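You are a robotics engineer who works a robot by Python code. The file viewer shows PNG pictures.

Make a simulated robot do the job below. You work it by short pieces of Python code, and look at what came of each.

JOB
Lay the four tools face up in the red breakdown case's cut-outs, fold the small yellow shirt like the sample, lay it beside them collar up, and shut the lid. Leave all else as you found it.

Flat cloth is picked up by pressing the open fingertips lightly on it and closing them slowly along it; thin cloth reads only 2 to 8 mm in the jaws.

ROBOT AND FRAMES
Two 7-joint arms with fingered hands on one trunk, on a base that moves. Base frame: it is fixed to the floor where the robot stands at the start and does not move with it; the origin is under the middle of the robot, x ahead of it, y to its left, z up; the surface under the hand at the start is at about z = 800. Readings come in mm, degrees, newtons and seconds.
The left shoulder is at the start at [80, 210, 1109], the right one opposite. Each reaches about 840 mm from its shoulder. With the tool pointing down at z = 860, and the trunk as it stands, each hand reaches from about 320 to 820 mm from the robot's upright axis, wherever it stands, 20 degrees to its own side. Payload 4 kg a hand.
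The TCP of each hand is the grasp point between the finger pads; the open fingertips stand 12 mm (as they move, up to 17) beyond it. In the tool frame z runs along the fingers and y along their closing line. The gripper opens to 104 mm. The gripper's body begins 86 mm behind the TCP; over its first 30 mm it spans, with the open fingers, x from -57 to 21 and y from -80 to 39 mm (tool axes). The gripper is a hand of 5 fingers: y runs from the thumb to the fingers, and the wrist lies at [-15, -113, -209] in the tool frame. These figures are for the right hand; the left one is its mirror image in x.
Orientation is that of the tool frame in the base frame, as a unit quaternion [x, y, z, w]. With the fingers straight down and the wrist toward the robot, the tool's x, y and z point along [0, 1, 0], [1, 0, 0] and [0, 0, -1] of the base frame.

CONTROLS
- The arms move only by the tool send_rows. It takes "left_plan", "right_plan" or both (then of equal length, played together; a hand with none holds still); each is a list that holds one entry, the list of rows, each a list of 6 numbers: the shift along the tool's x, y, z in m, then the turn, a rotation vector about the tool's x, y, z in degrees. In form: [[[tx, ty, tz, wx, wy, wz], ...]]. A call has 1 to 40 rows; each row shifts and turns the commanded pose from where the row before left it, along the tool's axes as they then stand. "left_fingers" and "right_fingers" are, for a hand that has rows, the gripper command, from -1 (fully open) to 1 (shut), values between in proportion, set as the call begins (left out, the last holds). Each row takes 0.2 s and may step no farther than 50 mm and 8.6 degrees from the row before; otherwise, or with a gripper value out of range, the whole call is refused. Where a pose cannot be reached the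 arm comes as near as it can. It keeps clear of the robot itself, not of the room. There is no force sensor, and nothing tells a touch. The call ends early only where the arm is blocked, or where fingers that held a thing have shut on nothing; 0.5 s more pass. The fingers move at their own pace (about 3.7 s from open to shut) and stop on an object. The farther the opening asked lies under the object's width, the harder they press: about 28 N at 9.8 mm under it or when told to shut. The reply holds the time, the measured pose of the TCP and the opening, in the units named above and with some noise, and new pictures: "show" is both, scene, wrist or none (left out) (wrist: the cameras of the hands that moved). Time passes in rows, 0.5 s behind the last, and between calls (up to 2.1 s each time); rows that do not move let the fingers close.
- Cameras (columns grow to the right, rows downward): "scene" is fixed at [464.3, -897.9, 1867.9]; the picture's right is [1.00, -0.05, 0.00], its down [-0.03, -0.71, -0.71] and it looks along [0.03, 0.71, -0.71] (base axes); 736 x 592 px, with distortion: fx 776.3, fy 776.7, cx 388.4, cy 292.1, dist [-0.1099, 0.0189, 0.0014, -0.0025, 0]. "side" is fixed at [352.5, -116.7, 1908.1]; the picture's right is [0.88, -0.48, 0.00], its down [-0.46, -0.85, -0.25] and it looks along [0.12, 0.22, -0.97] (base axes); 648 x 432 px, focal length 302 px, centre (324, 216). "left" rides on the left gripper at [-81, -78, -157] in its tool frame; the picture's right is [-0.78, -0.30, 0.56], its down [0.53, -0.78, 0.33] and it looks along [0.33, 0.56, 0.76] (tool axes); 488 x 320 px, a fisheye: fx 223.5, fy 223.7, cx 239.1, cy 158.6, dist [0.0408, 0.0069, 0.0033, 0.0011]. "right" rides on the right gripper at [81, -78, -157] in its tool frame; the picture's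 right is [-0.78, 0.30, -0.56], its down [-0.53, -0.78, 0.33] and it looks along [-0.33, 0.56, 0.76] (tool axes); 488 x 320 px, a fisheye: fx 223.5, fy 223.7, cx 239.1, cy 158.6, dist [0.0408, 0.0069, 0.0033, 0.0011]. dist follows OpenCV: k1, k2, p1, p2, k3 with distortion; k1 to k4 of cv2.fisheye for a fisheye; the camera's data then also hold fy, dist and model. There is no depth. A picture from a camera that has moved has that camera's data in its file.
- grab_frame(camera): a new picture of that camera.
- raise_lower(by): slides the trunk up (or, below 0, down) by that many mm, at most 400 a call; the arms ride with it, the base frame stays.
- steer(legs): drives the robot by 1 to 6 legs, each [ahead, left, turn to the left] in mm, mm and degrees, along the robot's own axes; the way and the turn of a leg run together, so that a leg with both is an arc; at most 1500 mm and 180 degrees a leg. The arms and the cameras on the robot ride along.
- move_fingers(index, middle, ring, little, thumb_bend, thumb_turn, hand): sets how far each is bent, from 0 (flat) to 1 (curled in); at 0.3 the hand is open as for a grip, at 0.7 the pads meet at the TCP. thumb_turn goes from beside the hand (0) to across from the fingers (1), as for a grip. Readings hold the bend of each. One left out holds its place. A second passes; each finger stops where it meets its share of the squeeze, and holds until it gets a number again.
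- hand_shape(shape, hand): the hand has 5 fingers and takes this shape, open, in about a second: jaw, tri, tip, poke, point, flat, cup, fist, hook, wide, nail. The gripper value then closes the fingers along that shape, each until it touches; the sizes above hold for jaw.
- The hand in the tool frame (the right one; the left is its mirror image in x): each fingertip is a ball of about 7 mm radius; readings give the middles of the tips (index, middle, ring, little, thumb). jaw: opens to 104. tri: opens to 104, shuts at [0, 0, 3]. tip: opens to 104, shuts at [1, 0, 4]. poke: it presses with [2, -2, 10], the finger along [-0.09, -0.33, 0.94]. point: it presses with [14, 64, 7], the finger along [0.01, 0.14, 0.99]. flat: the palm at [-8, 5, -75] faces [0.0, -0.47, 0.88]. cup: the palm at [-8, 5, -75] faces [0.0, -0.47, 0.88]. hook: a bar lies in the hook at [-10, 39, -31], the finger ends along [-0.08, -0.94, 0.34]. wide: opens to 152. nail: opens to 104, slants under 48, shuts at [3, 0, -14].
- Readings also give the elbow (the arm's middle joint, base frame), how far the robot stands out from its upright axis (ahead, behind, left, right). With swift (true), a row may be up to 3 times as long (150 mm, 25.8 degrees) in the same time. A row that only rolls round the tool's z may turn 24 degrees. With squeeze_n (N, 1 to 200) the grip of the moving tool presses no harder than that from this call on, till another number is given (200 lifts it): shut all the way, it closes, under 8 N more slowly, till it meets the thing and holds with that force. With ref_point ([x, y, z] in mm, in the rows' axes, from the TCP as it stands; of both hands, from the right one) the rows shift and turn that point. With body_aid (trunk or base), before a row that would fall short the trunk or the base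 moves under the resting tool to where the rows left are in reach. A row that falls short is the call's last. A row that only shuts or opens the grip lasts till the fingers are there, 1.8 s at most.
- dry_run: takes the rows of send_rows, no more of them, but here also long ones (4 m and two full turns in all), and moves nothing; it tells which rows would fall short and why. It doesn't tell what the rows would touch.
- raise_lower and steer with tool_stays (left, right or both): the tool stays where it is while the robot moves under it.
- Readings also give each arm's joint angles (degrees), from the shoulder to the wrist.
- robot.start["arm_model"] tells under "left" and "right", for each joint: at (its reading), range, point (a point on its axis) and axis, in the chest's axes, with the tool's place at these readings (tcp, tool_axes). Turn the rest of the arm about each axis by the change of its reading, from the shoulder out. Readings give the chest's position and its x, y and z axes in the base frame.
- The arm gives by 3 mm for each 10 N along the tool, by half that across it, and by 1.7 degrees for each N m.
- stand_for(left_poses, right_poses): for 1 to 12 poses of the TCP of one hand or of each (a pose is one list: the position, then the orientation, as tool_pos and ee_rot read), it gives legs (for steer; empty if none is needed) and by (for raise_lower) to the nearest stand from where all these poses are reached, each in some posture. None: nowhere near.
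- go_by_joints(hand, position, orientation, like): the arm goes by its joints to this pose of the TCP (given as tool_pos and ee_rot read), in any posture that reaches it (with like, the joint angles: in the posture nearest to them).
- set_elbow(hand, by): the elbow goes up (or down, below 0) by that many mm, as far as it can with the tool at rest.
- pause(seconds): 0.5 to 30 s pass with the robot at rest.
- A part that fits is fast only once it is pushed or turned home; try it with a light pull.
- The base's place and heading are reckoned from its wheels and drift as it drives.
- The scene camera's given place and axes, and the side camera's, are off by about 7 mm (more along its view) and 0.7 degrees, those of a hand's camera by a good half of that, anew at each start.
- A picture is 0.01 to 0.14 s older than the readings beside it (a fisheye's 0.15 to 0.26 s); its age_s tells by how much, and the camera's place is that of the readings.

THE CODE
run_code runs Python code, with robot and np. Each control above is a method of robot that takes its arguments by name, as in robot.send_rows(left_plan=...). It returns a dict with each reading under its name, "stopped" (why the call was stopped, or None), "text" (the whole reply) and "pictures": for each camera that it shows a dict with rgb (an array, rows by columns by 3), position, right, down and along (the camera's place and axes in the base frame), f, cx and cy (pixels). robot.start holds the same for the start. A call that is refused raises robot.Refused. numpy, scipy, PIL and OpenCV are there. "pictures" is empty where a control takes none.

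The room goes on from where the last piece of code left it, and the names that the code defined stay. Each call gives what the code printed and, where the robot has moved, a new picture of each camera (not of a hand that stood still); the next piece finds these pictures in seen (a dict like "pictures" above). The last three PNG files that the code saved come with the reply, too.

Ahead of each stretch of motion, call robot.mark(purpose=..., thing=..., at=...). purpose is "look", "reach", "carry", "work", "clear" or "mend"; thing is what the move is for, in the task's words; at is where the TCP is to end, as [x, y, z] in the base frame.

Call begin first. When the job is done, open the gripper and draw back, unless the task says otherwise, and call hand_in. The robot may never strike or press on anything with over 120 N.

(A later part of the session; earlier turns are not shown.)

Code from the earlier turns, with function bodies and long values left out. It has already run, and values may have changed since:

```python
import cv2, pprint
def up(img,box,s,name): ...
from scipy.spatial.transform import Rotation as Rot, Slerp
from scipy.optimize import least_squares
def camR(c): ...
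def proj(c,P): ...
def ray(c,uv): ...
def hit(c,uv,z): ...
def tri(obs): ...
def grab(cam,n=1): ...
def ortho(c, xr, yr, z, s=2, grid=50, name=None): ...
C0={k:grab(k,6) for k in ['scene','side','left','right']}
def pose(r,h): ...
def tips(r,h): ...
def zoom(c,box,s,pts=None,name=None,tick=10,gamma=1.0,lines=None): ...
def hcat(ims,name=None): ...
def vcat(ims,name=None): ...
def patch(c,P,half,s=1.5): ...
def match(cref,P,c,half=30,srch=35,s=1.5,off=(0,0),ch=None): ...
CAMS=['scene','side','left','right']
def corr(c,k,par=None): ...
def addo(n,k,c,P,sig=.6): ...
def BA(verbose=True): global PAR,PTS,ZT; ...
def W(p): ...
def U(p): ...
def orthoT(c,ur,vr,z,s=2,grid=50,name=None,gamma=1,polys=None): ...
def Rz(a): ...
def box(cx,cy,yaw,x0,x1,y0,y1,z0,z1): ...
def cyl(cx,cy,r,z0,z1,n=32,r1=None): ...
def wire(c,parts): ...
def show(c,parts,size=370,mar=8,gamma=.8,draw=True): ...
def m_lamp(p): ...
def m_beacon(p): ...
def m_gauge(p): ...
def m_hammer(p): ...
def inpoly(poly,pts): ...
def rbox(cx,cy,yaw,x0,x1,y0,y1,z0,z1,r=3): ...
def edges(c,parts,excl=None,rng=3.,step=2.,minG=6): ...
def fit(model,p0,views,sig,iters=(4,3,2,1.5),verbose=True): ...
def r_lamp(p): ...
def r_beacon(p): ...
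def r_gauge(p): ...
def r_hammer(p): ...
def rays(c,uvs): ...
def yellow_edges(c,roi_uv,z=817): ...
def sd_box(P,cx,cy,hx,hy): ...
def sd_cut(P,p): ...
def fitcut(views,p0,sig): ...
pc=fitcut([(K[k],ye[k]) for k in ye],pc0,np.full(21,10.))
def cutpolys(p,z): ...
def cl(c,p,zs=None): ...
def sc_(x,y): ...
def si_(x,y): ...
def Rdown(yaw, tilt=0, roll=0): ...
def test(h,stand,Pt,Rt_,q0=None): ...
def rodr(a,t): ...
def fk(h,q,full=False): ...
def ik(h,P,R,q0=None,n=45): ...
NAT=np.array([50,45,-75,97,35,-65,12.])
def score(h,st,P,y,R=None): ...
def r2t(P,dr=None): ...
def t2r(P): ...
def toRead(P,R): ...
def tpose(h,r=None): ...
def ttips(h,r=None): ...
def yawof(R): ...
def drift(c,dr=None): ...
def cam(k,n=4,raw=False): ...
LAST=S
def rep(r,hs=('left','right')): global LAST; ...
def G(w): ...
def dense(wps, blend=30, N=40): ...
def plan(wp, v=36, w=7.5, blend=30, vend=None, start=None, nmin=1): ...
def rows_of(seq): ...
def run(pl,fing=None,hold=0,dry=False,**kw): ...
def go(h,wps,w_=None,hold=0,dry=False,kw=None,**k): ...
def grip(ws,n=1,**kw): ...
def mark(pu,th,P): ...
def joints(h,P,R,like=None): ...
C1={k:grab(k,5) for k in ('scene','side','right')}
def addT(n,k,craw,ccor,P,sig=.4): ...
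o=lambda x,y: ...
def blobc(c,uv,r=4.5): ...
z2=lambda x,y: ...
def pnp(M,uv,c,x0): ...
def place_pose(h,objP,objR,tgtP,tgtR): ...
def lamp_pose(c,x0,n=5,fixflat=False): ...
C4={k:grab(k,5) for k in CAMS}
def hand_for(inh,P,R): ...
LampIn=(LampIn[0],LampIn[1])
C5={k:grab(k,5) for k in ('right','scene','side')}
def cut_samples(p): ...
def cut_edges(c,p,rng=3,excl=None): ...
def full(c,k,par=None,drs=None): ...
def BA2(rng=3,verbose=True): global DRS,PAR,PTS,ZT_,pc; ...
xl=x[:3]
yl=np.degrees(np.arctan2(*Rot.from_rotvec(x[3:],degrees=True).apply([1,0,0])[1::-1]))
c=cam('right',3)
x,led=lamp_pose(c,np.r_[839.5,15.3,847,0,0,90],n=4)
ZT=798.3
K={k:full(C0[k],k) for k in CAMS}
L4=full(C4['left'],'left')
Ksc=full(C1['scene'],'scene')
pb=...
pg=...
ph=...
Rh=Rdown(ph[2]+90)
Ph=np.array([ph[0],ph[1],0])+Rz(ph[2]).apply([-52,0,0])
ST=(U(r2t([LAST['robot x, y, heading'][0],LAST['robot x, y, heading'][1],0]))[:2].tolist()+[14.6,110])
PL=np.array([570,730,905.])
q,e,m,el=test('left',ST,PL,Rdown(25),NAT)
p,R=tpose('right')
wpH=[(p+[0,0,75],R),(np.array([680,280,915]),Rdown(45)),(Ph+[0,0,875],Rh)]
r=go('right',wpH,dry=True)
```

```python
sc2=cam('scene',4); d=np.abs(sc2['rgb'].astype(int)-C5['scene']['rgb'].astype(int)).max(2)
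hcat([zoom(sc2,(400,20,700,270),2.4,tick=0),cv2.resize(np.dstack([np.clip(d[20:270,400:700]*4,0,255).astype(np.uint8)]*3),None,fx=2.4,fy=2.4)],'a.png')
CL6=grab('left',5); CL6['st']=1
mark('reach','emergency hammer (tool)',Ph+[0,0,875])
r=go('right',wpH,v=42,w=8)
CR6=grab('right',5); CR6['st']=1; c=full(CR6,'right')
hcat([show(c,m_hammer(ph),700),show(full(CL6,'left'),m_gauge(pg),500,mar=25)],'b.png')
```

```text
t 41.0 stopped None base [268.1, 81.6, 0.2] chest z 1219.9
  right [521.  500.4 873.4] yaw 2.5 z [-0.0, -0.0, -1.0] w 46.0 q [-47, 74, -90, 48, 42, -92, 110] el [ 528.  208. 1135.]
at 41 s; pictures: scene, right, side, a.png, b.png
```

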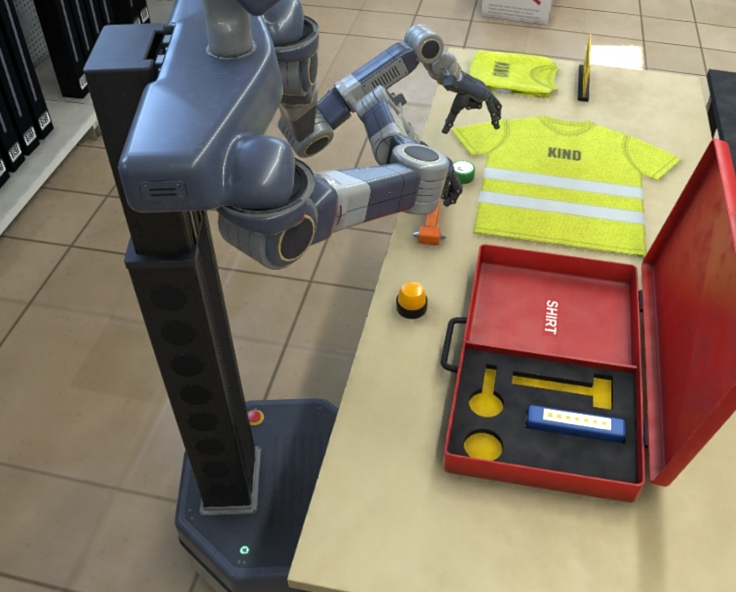

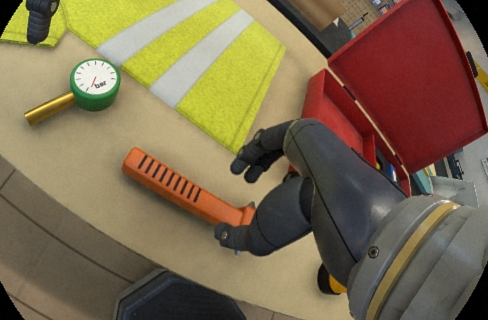

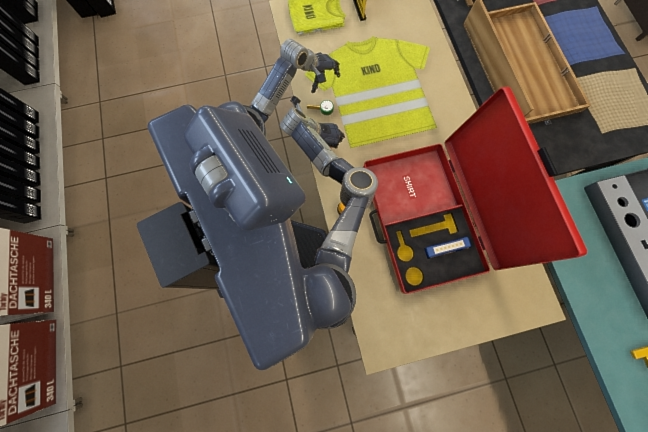

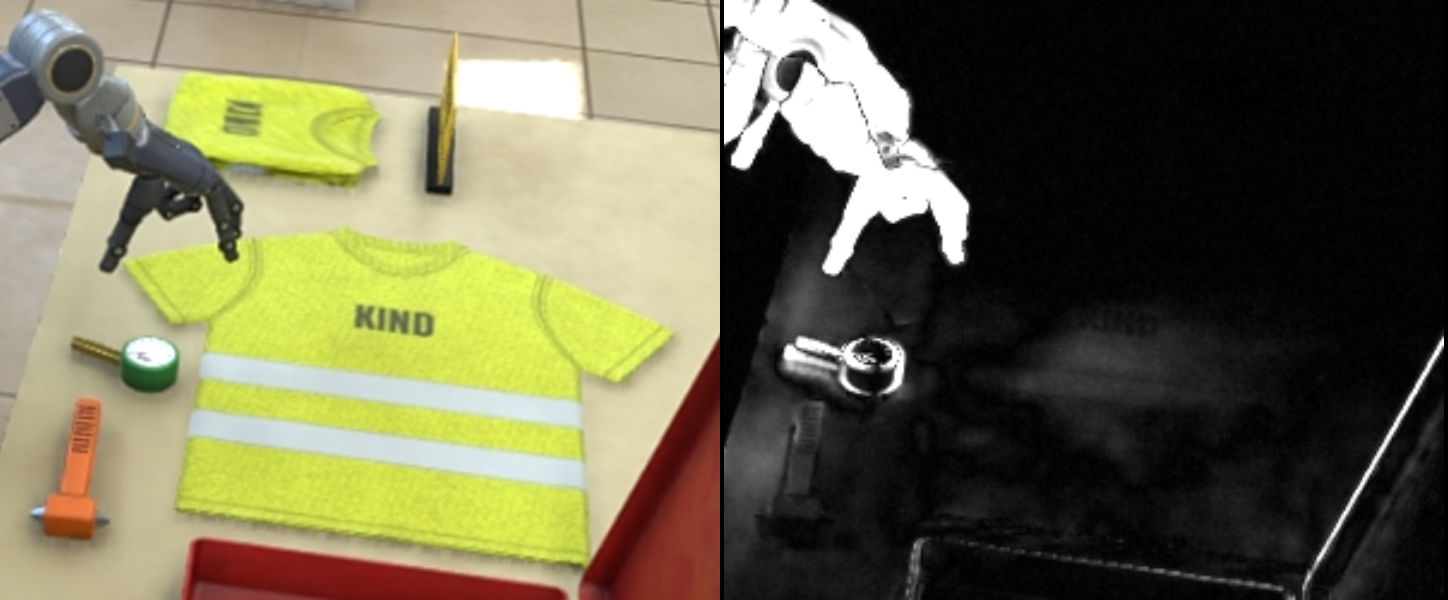

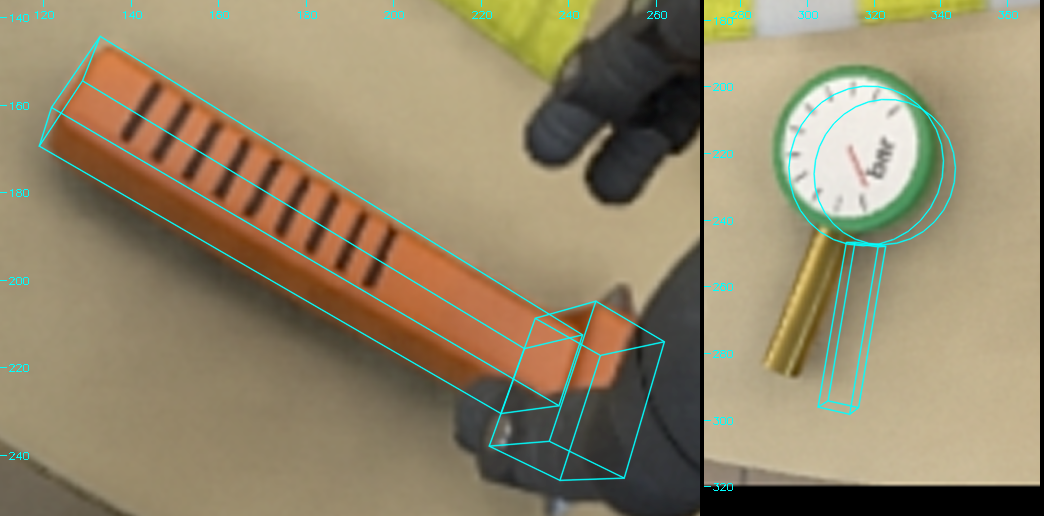

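```python
ph=fit(r_hammer,list(ph[:9])+[ZT],[(K['scene'],None),(K['side'],None),(L4,None),(c,lambda x:x[0]>212 and x[1]>212 or x[0]>232)],[20,20,10,1,2,3,3,3,3,.01],iters=(2.5,2,1.5))
Rh=Rdown(ph[2]+90); Ph=np.array([ph[0],ph[1],0])+Rz(ph[2]).apply([-54,0,0])+Rh.apply([0,1,0]); print(Ph)
mark('reach','emergency hammer (tool)',Ph+[0,0,818.5])
r=go('right',[(Ph+[0,0,850],Rh),(Ph+[0,0,818.5],Rh)],w_=42,v=14,blend=6,vend=.2)
r=grip({'right':0},1,squeeze_n=25)
p,R=tpose('right'); CR7=grab('right',4); CR7['st']=1; Rg7=LAST
mark('carry','emergency hammer (tool)',Ph+[0,0,900])
r=go('right',[(Ph+[0,0,900],Rh)],v=25); print(r['right_fingertips'])
CR8=grab('right',4); CR8['st']=1
hcat([zoom(CR7,(90,90,290,270),3.6,tick=20,gamma=.7),zoom(CR8,(90,90,290,270),3.6,tick=20,gamma=.7)],'a.png')
```

```text
[526.0, 449.3, -87.3, 25.4, 40.6, 26.7, 152.4, 21.2, 29.3, 798.3] [69, 45, 95, 123] med 0.29
[524.4 503.3   0. ]
t 43.5 stopped None base [268.1, 81.6, 0.2] chest z 1219.9
  right [524.3 503.  819.1] yaw 3.2 z [0.0, 0.01, -1.0] w 42.8 q [-50, 68, -90, 41, 39, -85, 111] el [ 512.  207. 1109.]
t 45.4 stopped None base [268.1, 81.6, 0.2] chest z 1219.9
  right [524.4 502.9 819.1] yaw 3.1 z [0.0, 0.01, -1.0] w 17.2 q [-50, 68, -90, 41, 39, -85, 111] el [ 512.  207. 1109.]
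  tips [[8.5, 14.9, 3.4], [-10.0, 13.9, 3.3], [-25.3, -7.1, -60.0], [-35.7, -7.8, -65.8], [0.4, -17.4, 1.8]] [0.64, 0.65, 0.98, 1.0, 0.61, 1.0]
t 47.1 stopped None base [268.1, 81.6, 0.2] chest z 1220.5
  right [524.9 503.3 900.3] yaw 2.8 z [0.0, -0.01, -1.0] w 17.0 q [-46, 76, -88, 49, 42, -94, 108] el [ 532.  208. 1146.]
[[8.5, 14.9, 3.4], [-10.0, 13.9, 3.3], [-24.7, -4.2, -65.5], [-37.5, -6.5, -69.8], [0.4, -17.4, 1.8]]
at 47 s; pictures: scene, right, side, a.png
```

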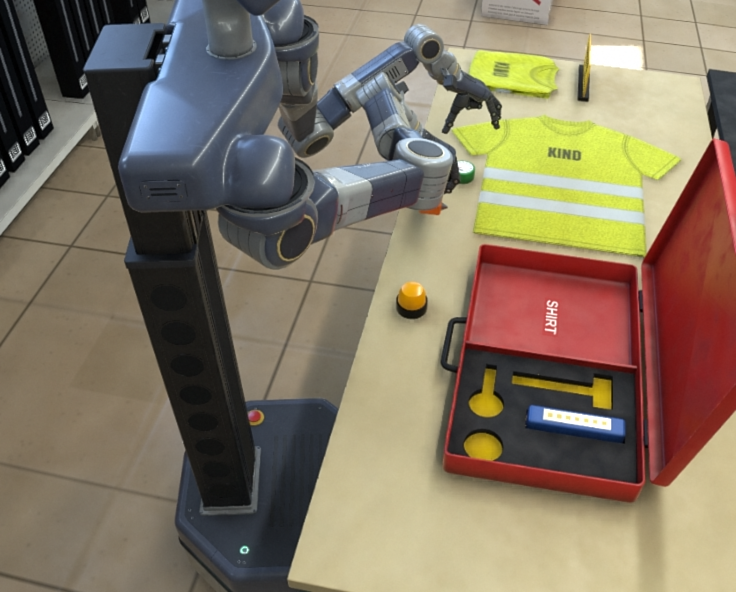

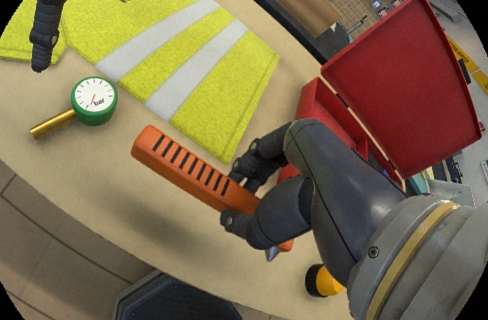

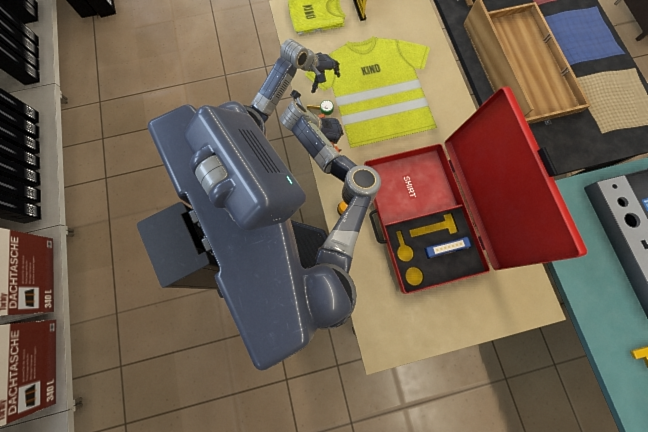

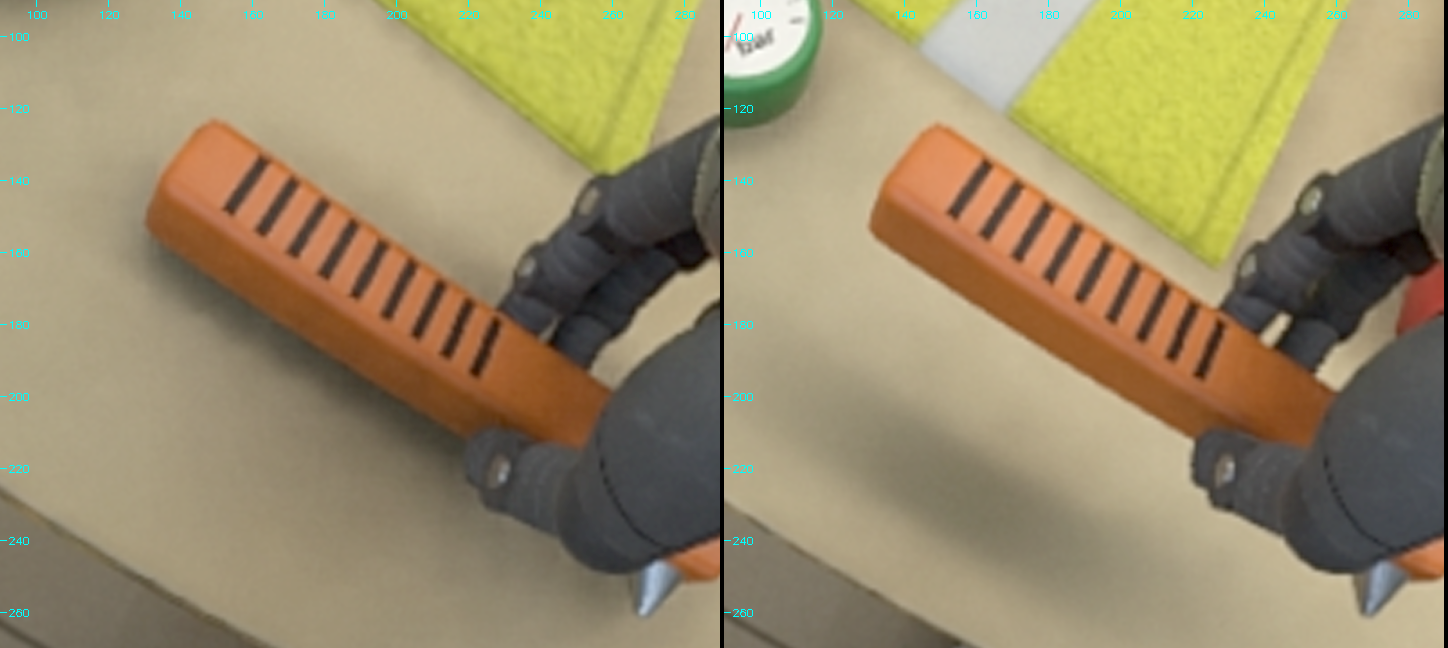

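```python
c7=full(CR7,'right')
ph7=fit(r_hammer,list(ph[:7])+[21.2,28.5,ZT],[(c7,lambda x:x[0]>212 and x[1]>200 or x[0]>226)],[5,5,5,.01,.01,.01,.01,.5,1,.01],iters=(3,2,1.5))
p,R=tpose('right',Rg7); HamIn=(R.inv().apply(np.array([ph7[0],ph7[1],ZT])-p),R.inv()*Rz(ph7[2])); print(HamIn[0])
Ph,Rh=hand_for(HamIn,[884.5,98.4,850],Rz(.14)); Rh=Rdown(yawof(Rh)); print(Ph,yawof(Rh))
wp=[(np.array([700,290,915]),Rdown(50)),(Ph+[-10,10,38],Rdown(84)),(Ph,Rh)]
r=go('right',wp,dry=True)
mark('carry','emergency hammer (tool)',Ph)
r=go('right',wp,v=38,w=7.5)
CR9=grab('right',5); CR9['st']=1; c=full(CR9,'right')
p,R=tpose('right'); Hp=p+R.apply(HamIn[0]); Hy=np.degrees((R*HamIn[1]).as_rotvec()[2]); pp=ph7.copy(); pp[[0,1,2,9]]=Hp[0],Hp[1],Hy,Hp[2]
zoom(c,(0,30,340,300),4,lines=cl(c,pc)+wire(c,m_hammer(pp)),name='a.png',tick=20,gamma=.7)
```

```text
[524.9, 448.9, -88.8, 25.4, 40.6, 26.7, 152.4, 21.2, 28.9, 798.3] [107] med 0.13
[-54.2  -2.6  20.5]
[830.4  98.9 870.8] 92.04022684219743
17 rows: every row is in reach
right fingertips at the last pose, as now bent (base frame): [[820.0, -94.0, 865.0], [837.0, -99.0, 866.0], [848.0, -120.0, 934.0], [859.0, -124.0, 939.0], [820.0, -128.0, 867.0]]
t 51.0 stopped None base [268.1, 81.6, 0.2] chest z 1219.3
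  right [828.6  97.1 868.3] yaw 91.7 z [-0.01, -0.0, -1.0] w 15.2 q [44, 74, -96, 62, 114, -61, -71] el [ 612. -197. 1139.]
at 51 s; pictures: scene, right, side, a.png
```

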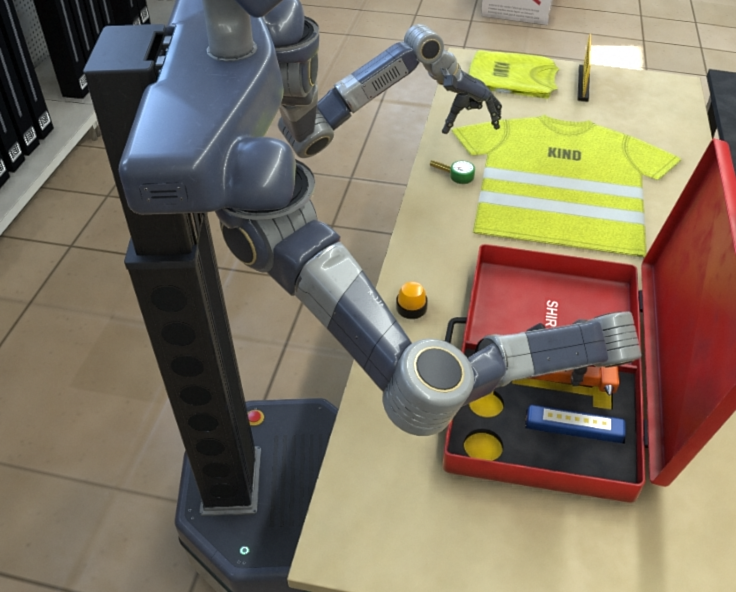

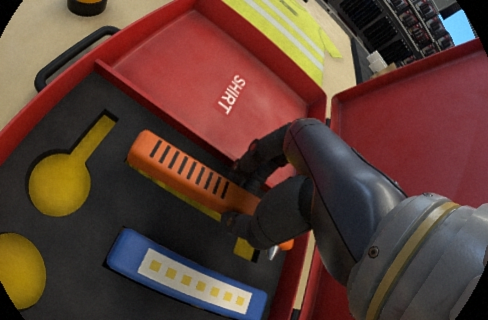

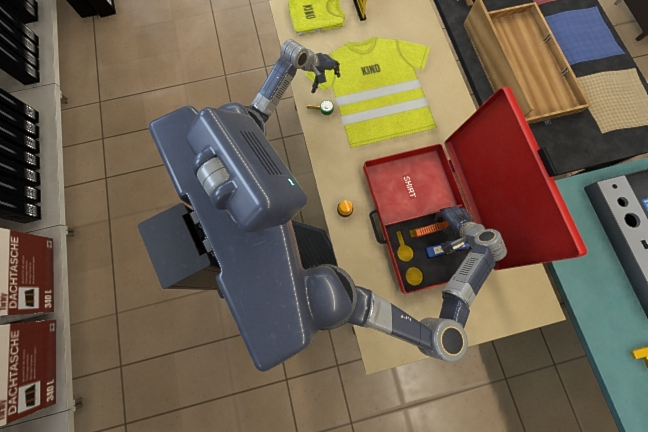

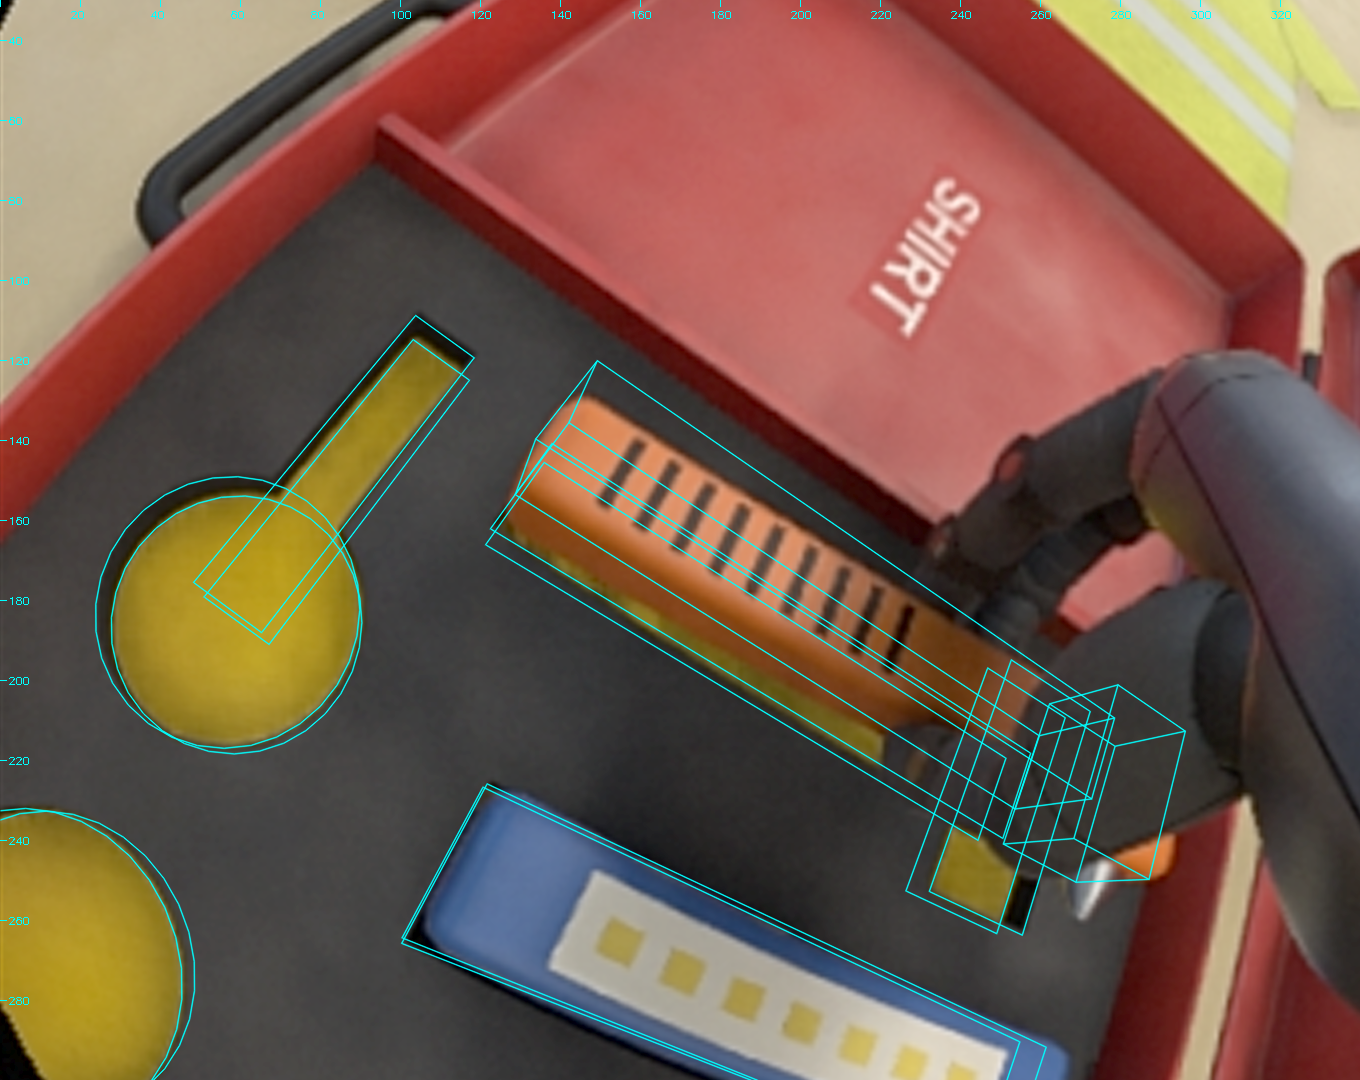

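```python
def ribs(c):
    s=4; x0,y0=135,115; im=zoom(c,(x0,y0,240,210),s,tick=0).astype(np.float32); r=im[...,0]
    bg=cv2.morphologyEx(r,cv2.MORPH_CLOSE,np.ones((25,25),np.uint8)); d=1-r/np.maximum(bg,1)
    org=cv2.morphologyEx(((im[...,0]>im[...,1]*1.3)&(im[...,1]>im[...,2]*1.15)&(im[...,0]>70)).astype(np.uint8),cv2.MORPH_CLOSE,np.ones((21,21),np.uint8))
    n,lab,st,cen=cv2.connectedComponentsWithStats(((d>.3)&(org>0)).astype(np.uint8)); out=[]
    for i in range(1,n):
        if st[i,4]<300: continue
        Y,X=np.nonzero(lab==i); P=np.c_[X,Y]/s+[x0,y0]; m=P.mean(0); w,V=np.linalg.eigh(np.cov(P.T)); a=V[:,1]*np.sign(V[1,1]); L=np.sqrt(3*w[1])
        out.append([m-a*L,m+a*L])
    return np.array(sorted(out,key=lambda e:e[0][0]))
r7=ribs(CR7); r9=ribs(CR9); print(len(r7),len(r9))
Mr=np.array([U(hit(c7,uv,ZT+28.9)) for uv in r7.reshape(-1,2)]); Mr=Rz(-ph7[2]).apply(Mr-[ph7[0],ph7[1],ZT]); print(Mr)
hcat([zoom(CR7,(110,110,310,270),3.6,r7.reshape(-1,2),tick=20,gamma=.7),zoom(CR9,(110,110,310,270),3.6,r9.reshape(-1,2),tick=20,gamma=.7)],'a.png')
```

```text
9 9
[[-136.5    7.9   28.9]
 [-136.5   -7.9   28.9]
 [-128.5    7.9   28.9]
 [-128.4   -7.7   28.9]
 [-120.4    8.    28.9]
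 [-120.4   -7.8   28.9]
 [-112.3    7.9   28.9]
 [-112.3   -7.8   28.9]
 [-104.3    7.9   28.9]
 [-104.2   -7.6   28.9]
 [ -96.4    8.2   28.9]
 [ -96.1   -7.7   28.9]
 [ -88.1    8.    28.9]
 [ -88.2   -7.6   28.9]
 [ -80.1    8.    28.9]
 [ -80.    -7.7   28.9]
 [ -72.1    7.8   28.9]
 [ -71.9   -7.7   28.9]]
at 51 s; pictures: a.png
```

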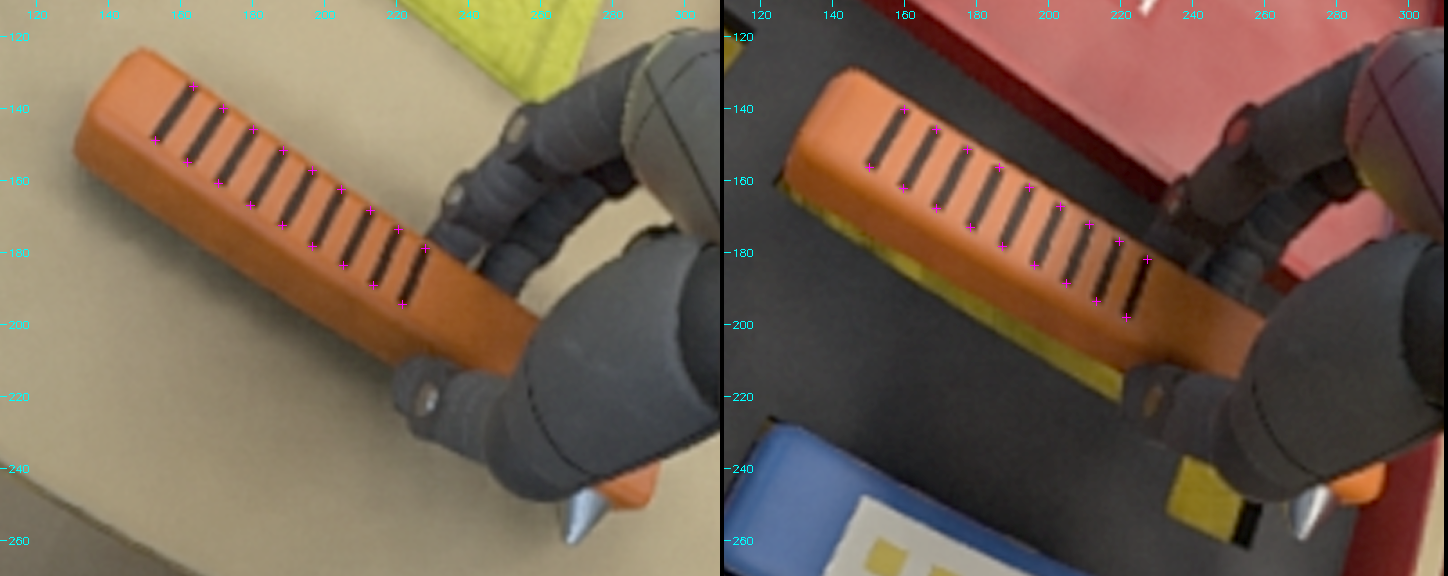

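```python
tip7=np.array([110+570/3.6,110+544/3.6]); tip9=np.array([110+(1303-724)/3.6,110+539/3.6])
Mt=Rz(-ph7[2]).apply(U(hit(c7,tip7,ZT+14.5))-[ph7[0],ph7[1],ZT]); print(Mt)
x,e=pnp(np.vstack([Mr,Mt]),np.vstack([r9.reshape(-1,2),tip9]),c,np.r_[Hp,0,0,Hy]); print(x,e)
Ro=Rot.from_rotvec(x[3:],degrees=True); print('handle end',Ro.apply([-152,0,0])+x[:3],'ttips',ttips('right'))
def case_shift(c,rng=3):
    d=np.zeros(4)
    for it in range(2):
        e=cut_edges(c,pc,rng); i,lv,xe,n,sg=[np.array([t[j] for t in e]) for j in range(5)]; P,N=cut_samples(pc)
        f=lambda d:np.r_[((proj(c,W(Rz(d[3]).apply(np.c_[P[i],pc[lv]]-[760,30,0])+[760,30,0]+d[:3]))-xe)*n).sum(1)/.4,d/[3,3,1,.5]]
        s=least_squares(f,d,loss='cauchy'); d=s.x
    print('case shift',d.round(2).tolist(),len(e)); return d
dcs=case_shift(c); case_shift(cam('scene')); 
Pm=[Ro.apply(b)+x[:3] for b in m_hammer([0,0,0,25.4,40.6,29,152.4,21.2,28.9,0])]
hcat([show(k,Pm,480) for k in (c,cam('scene'),cam('side'))],'a.png')
```

```text
[  4.4 -34.9  14.5]
[883.   97.5 846.8  -0.5   0.6   3.3] 0.36222957564126546
handle end [731.3  88.7 848.4] ttips [[819.3 110.7 863.2]
 [837.6 110.2 863.8]
 [853.8  93.8 933.7]
 [866.7  91.8 937.9]
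 [830.   77.7 865.6]]
case shift [0.15, 0.66, 0.81, -0.03] 97
case shift [0.21, 0.73, -0.48, -0.06] 71
at 51 s; pictures: a.png
```

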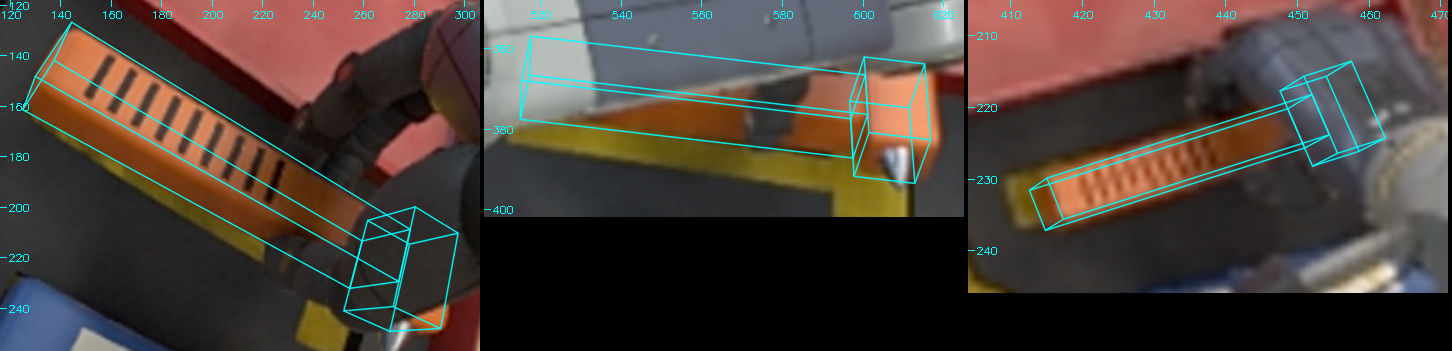

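```python
Ph,Rh=place_pose('right',x[:3],Rz(x[5]),[883.3,99.0,815],Rz(.1)); Rh=Rdown(yawof(Rh)); print(Ph,yawof(Rh))
mark('carry','emergency hammer (tool)',Ph)
r=go('right',[(Ph+[0,0,17],Rh),(Ph,Rh)],v=8,w=1.6,blend=4,vend=.2)
CRa=grab('right',4); CRa['st']=1; c=full(CRa,'right'); ra=ribs(CRa); print(len(ra),r['right_fingertips'])
if len(ra)==9: print(pnp(Mr,ra.reshape(-1,2),c,np.r_[883,99,815,0,0,0]))
zoom(c,(60,70,340,290),4,name='a.png',tick=20,gamma=.6)
```

```text
[829.  101.7 836.5] 88.45049300734242
t 52.6 stopped None base [268.1, 81.6, 0.2] chest z 1219.4
  right [829.5 103.2 838.7] yaw 88.7 z [0.01, 0.01, -1.0] w 15.5 q [44, 70, -96, 61, 111, -57, -70] el [ 607. -193. 1119.]
9 [[8.9, 13.9, 5.1], [-11.0, 12.3, 3.1], [-24.7, -4.2, -65.5], [-37.5, -6.5, -69.8], [-0.8, -19.4, 2.7]]
(array([885.1, 100. , 821.3,  -0.4,  -3.7,  -0.2]), np.float64(0.35941128104099107))
at 53 s; pictures: scene, right, side, a.png
```

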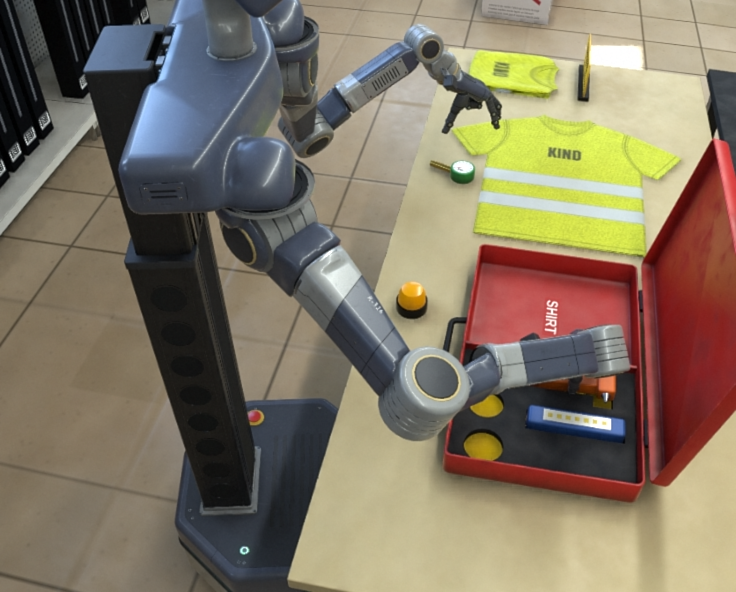

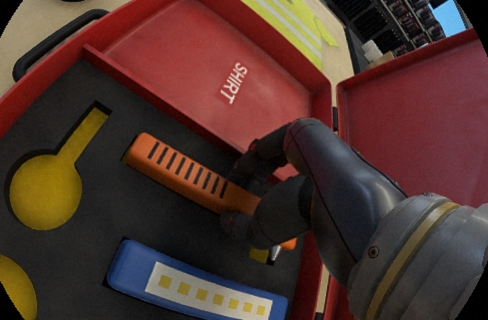

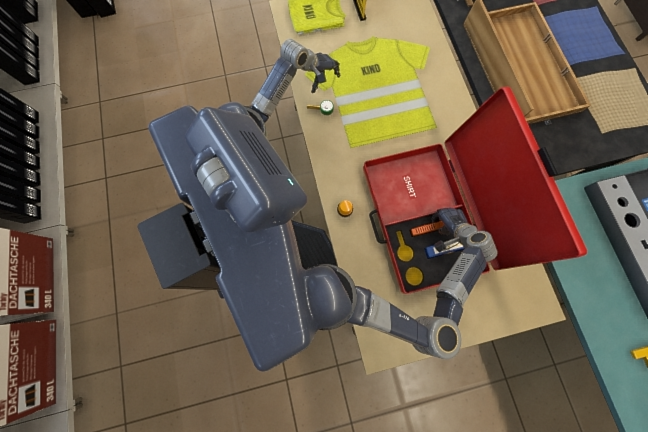

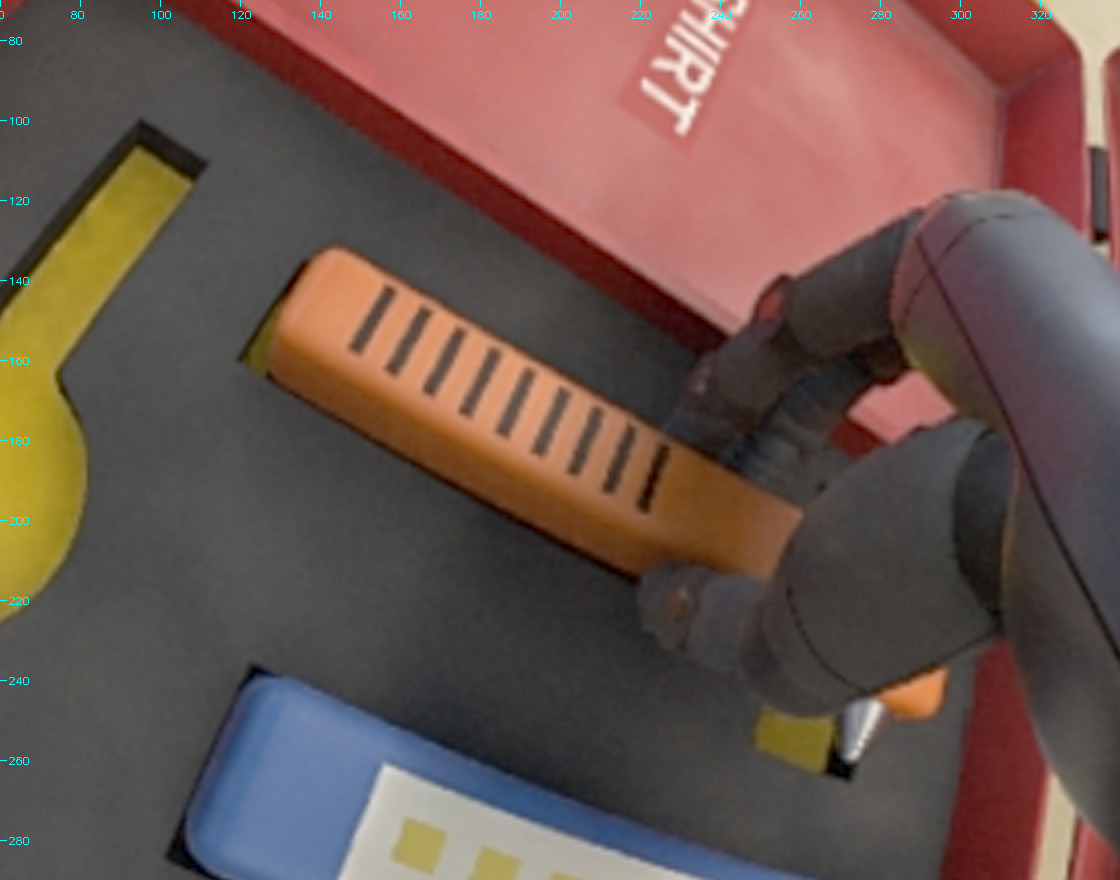

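```python
p,R=tpose('right')
mark('carry','emergency hammer (tool)',p+[-4,-1,-1.5])
r=go('right',[(p+[-4,-1,0],R),(p+[-4,-1,-1.5],R)],v=3,blend=1)
CRa=grab('right',4); CRa['st']=1; c=full(CRa,'right'); ra=ribs(CRa); print(len(ra),r['right_fingertips'])
if len(ra)==9: print(pnp(Mr,ra.reshape(-1,2),c,np.r_[883,99,815,0,0,0]))
zoom(c,(60,70,340,290),4,name='a.png',tick=20,gamma=.6)
```

```text
t 53.5 stopped None base [268.1, 81.5, 0.2] chest z 1219.3
  right [826.3 101.3 837. ] yaw 88.5 z [0.01, 0.01, -1.0] w 15.5 q [45, 70, -96, 62, 111, -56, -70] el [ 605. -195. 1118.]
9 [[8.9, 13.9, 5.1], [-9.8, 13.8, 4.1], [-24.7, -4.2, -65.5], [-37.5, -6.5, -69.8], [0.3, -19.2, 3.2]]
(array([880.4,  96. , 815.8,  -2.2,  -0.1,  -1.3]), np.float64(1.7844897850271764))
at 54 s; pictures: scene, right, side, a.png
```

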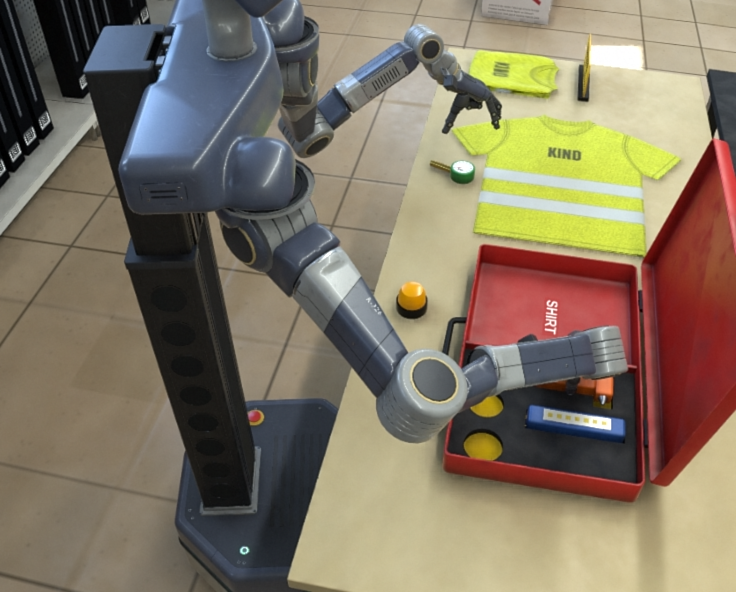

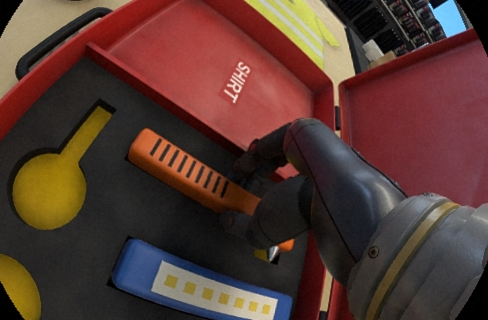

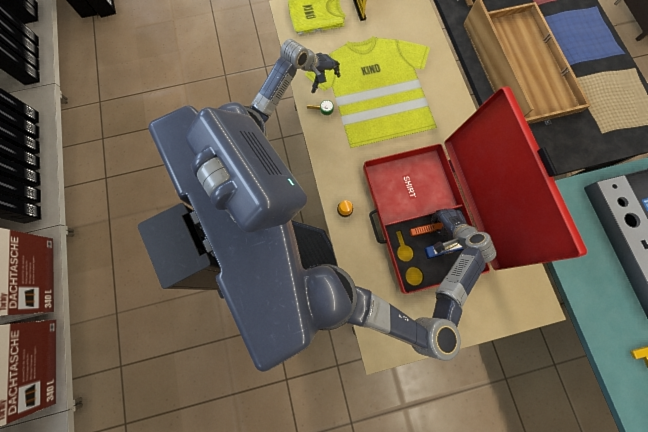

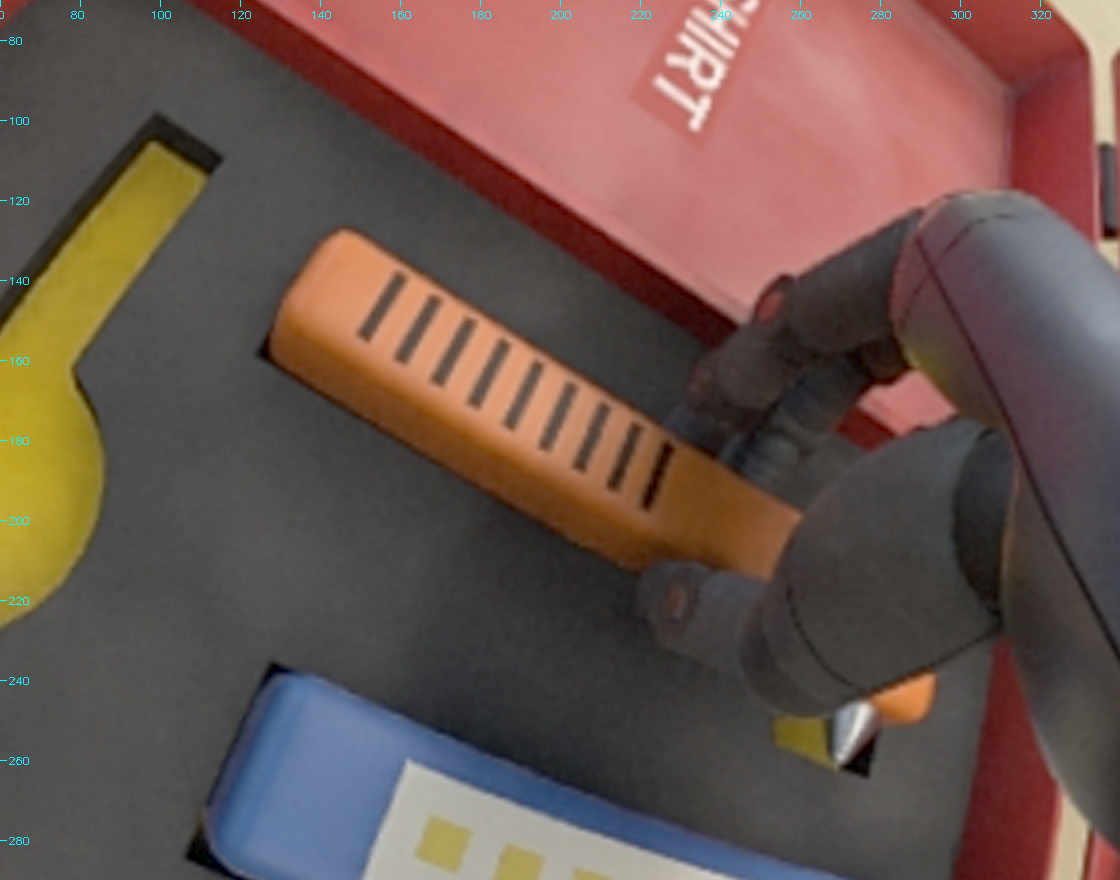

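```python
mark('clear','emergency hammer (tool)',tpose('right')[0])
r=grip({'right':32},1)
p,R=tpose('right'); Pb=np.array([524,251.3,0]); Rb=Rdown(40)
r=go('right',[(p+[0,0,40],R),(p+[-40,20,75],Rdown(82)),(Pb+[15,-8,915],Rdown(42)),(Pb+[0,0,885],Rb)],dry=True)
mark('reach','warning beacon (tool)',Pb+[0,0,885])
pl_=plan({'right':[(p+[0,0,45],R),(p+[-40,20,78],Rdown(82)),(Pb+[15,-8,915],Rdown(42)),(Pb+[0,0,885],Rb)]},v=40,w=8,blend=25)
r=run(pl_,{'right':G(68)}) if False else None
# fingers widen only once they are above the divider
seq=pl_['right']; k=next(i for i,s in enumerate(seq) if s[0][2]>850); print(k,len(seq))
r=run(pl_,{'right':G(68)})
CRb=grab('right',4); CRb['st']=1; c=full(CRb,'right')
hcat([show(c,m_beacon(pb),500,mar=20),zoom(cam('scene'),(450,350,650,480),4,tick=20)],'a.png')
```

```text
t 55.1 stopped None base [268.1, 81.6, 0.2] chest z 1219.3
  right [825.9 102.9 837.3] yaw 88.7 z [0.01, 0.01, -1.0] w 33.5 q [45, 70, -96, 62, 111, -57, -70] el [ 606. -195. 1118.]
  tips [[8.6, 23.8, 4.3], [-9.3, 23.4, 4.1], [-25.3, -6.9, -57.8], [-36.8, -7.9, -63.3], [0.0, -25.1, 3.2]] [0.57, 0.58, 0.97, 0.97, 0.57, 1.0]
13 rows: every row is in reach
right fingertips at the last pose, as now bent (base frame): [[584.0, 132.0, 879.0], [591.0, 115.0, 879.0], [571.0, 88.0, 941.0], [575.0, 77.0, 946.0], [544.0, 103.0, 880.0]]
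1 13
t 58.5 stopped None base [268.1, 81.6, 0.2] chest z 1219.0
  right [524.2 250.8 883. ] yaw 39.7 z [-0.0, -0.0, -1.0] w 67.2 q [17, 60, -111, 124, 18, -88, 87] el [ 635.  -67. 1077.]
at 59 s; pictures: scene, right, side, a.png
```

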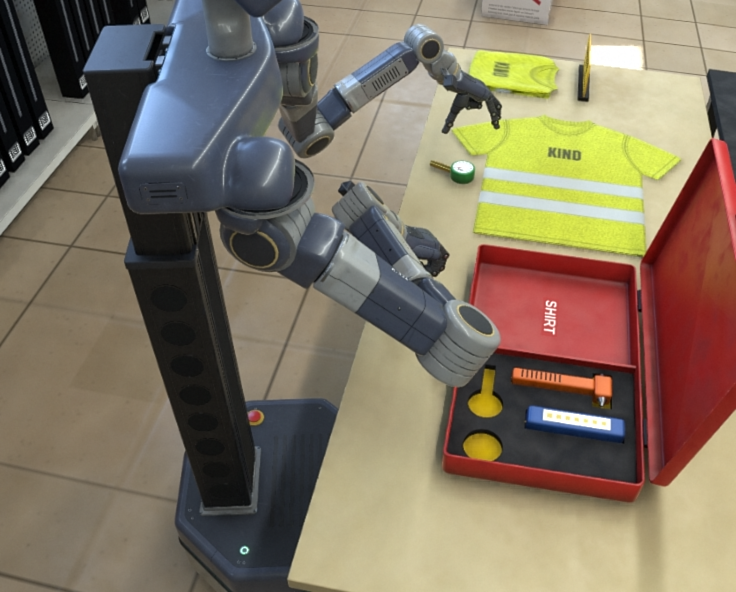

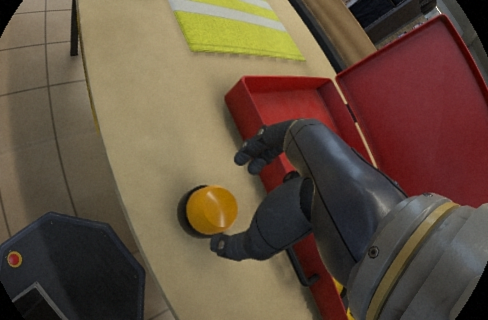

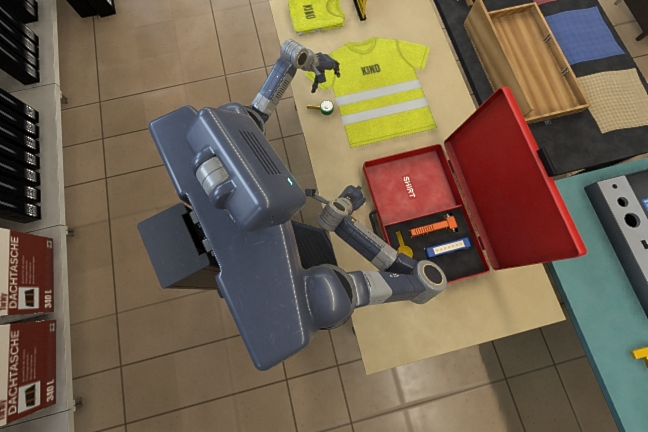

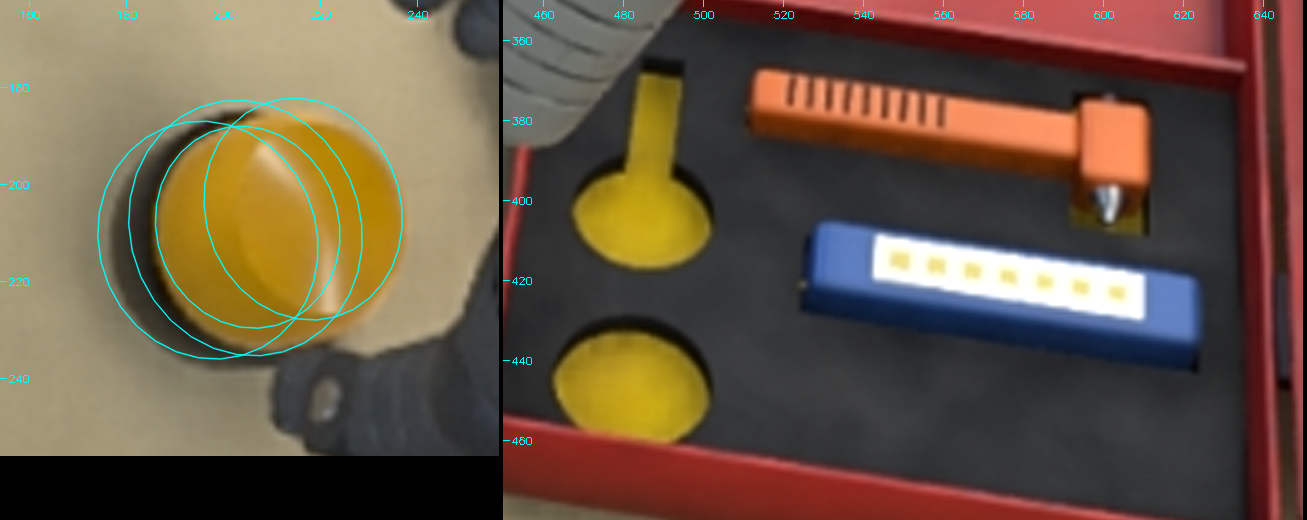

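```python
def r_beacon2(p): return [np.vstack([cyl(p[0],p[1],p[2],p[6],p[6]+p[3]),cyl(p[0],p[1],p[7],p[6]+p[3],p[6]+p[5]-4,r1=p[4]),cyl(p[0],p[1],p[4]-1.2,p[6]+p[5]-1.2,p[6]+p[5],r1=p[4]-4)])]
pb=fit(r_beacon2,[524.5,249,28.6,16,22,49,ZT,25.5],[(Ksc,None),(K['left'],None),(K['right'],None),(L4,None),(c,lambda x:x[0]>207 and x[1]>230)],[20,20,10,3,10,10,.01,1],iters=(3,2,1.5))
pb1=fit(r_beacon2,pb,[(c,lambda x:x[0]>207 and x[1]>230)],[20,20,.01,.01,.01,.01,.01,.01],iters=(2,1.5))
Pb=np.array([pb1[0],pb1[1],0])+Rb.apply([0,.5,0])
mark('reach','warning beacon (tool)',Pb+[0,0,830])
r=go('right',[(Pb+[0,0,862],Rb),(Pb+[0,0,830],Rb)],v=16,blend=6,vend=.2)
r=grip({'right':0},1,squeeze_n=14)
CRc=grab('right',4); CRc['st']=1; Rgc=LAST
mark('carry','warning beacon (tool)',Pb+[0,0,905])
r=go('right',[(Pb+[0,0,905],Rb)],v=25); print(r['right_fingertips'])
CRd=grab('right',4); CRd['st']=1
hcat([zoom(CRc,(170,130,320,280),4.6,tick=20,gamma=.7),zoom(CRd,(170,130,320,280),4.6,tick=20,gamma=.7)],'a.png')
```

```text
[524.0, 251.0, 29.5, 19.7, 21.0, 50.5, 798.3, 25.5] [47, 54, 63, 48, 41] med 0.32
[526.1, 248.0, 29.5, 19.7, 21.0, 50.5, 798.3, 25.5] [77] med 0.44
t 60.2 stopped None base [268.1, 81.6, 0.2] chest z 1219.9
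  right [526.4 248.  830.5] yaw 40.2 z [0.01, -0.0, -1.0] w 67.2 q [20, 57, -121, 117, 9, -80, 90] el [ 626.  -77. 1066.]
t 61.7 stopped None base [268.1, 81.6, 0.2] chest z 1219.9
  right [526.3 248.  831.3] yaw 40.2 z [0.01, -0.0, -1.0] w 47.0 q [20, 57, -121, 118, 9, -81, 90] el [ 626.  -77. 1066.]
  tips [[9.5, 30.7, 3.7], [-9.7, 28.7, 4.0], [-25.8, -6.9, -59.0], [-35.7, -7.9, -64.5], [-0.4, -31.9, 2.9]] [0.52, 0.53, 0.97, 0.98, 0.5, 1.0]
t 63.2 stopped None base [268.1, 81.6, 0.2] chest z 1220.5
  right [526.5 248.5 904.2] yaw 40.3 z [-0.01, -0.0, -1.0] w 43.8 q [18, 62, -107, 126, 21, -90, 85] el [ 638.  -68. 1086.]
[[9.5, 29.4, 4.1], [-9.7, 28.7, 4.0], [-24.4, -4.3, -65.2], [-37.8, -5.5, -69.7], [-0.2, -30.4, 3.5]]
at 63 s; pictures: scene, right, side, a.png
```

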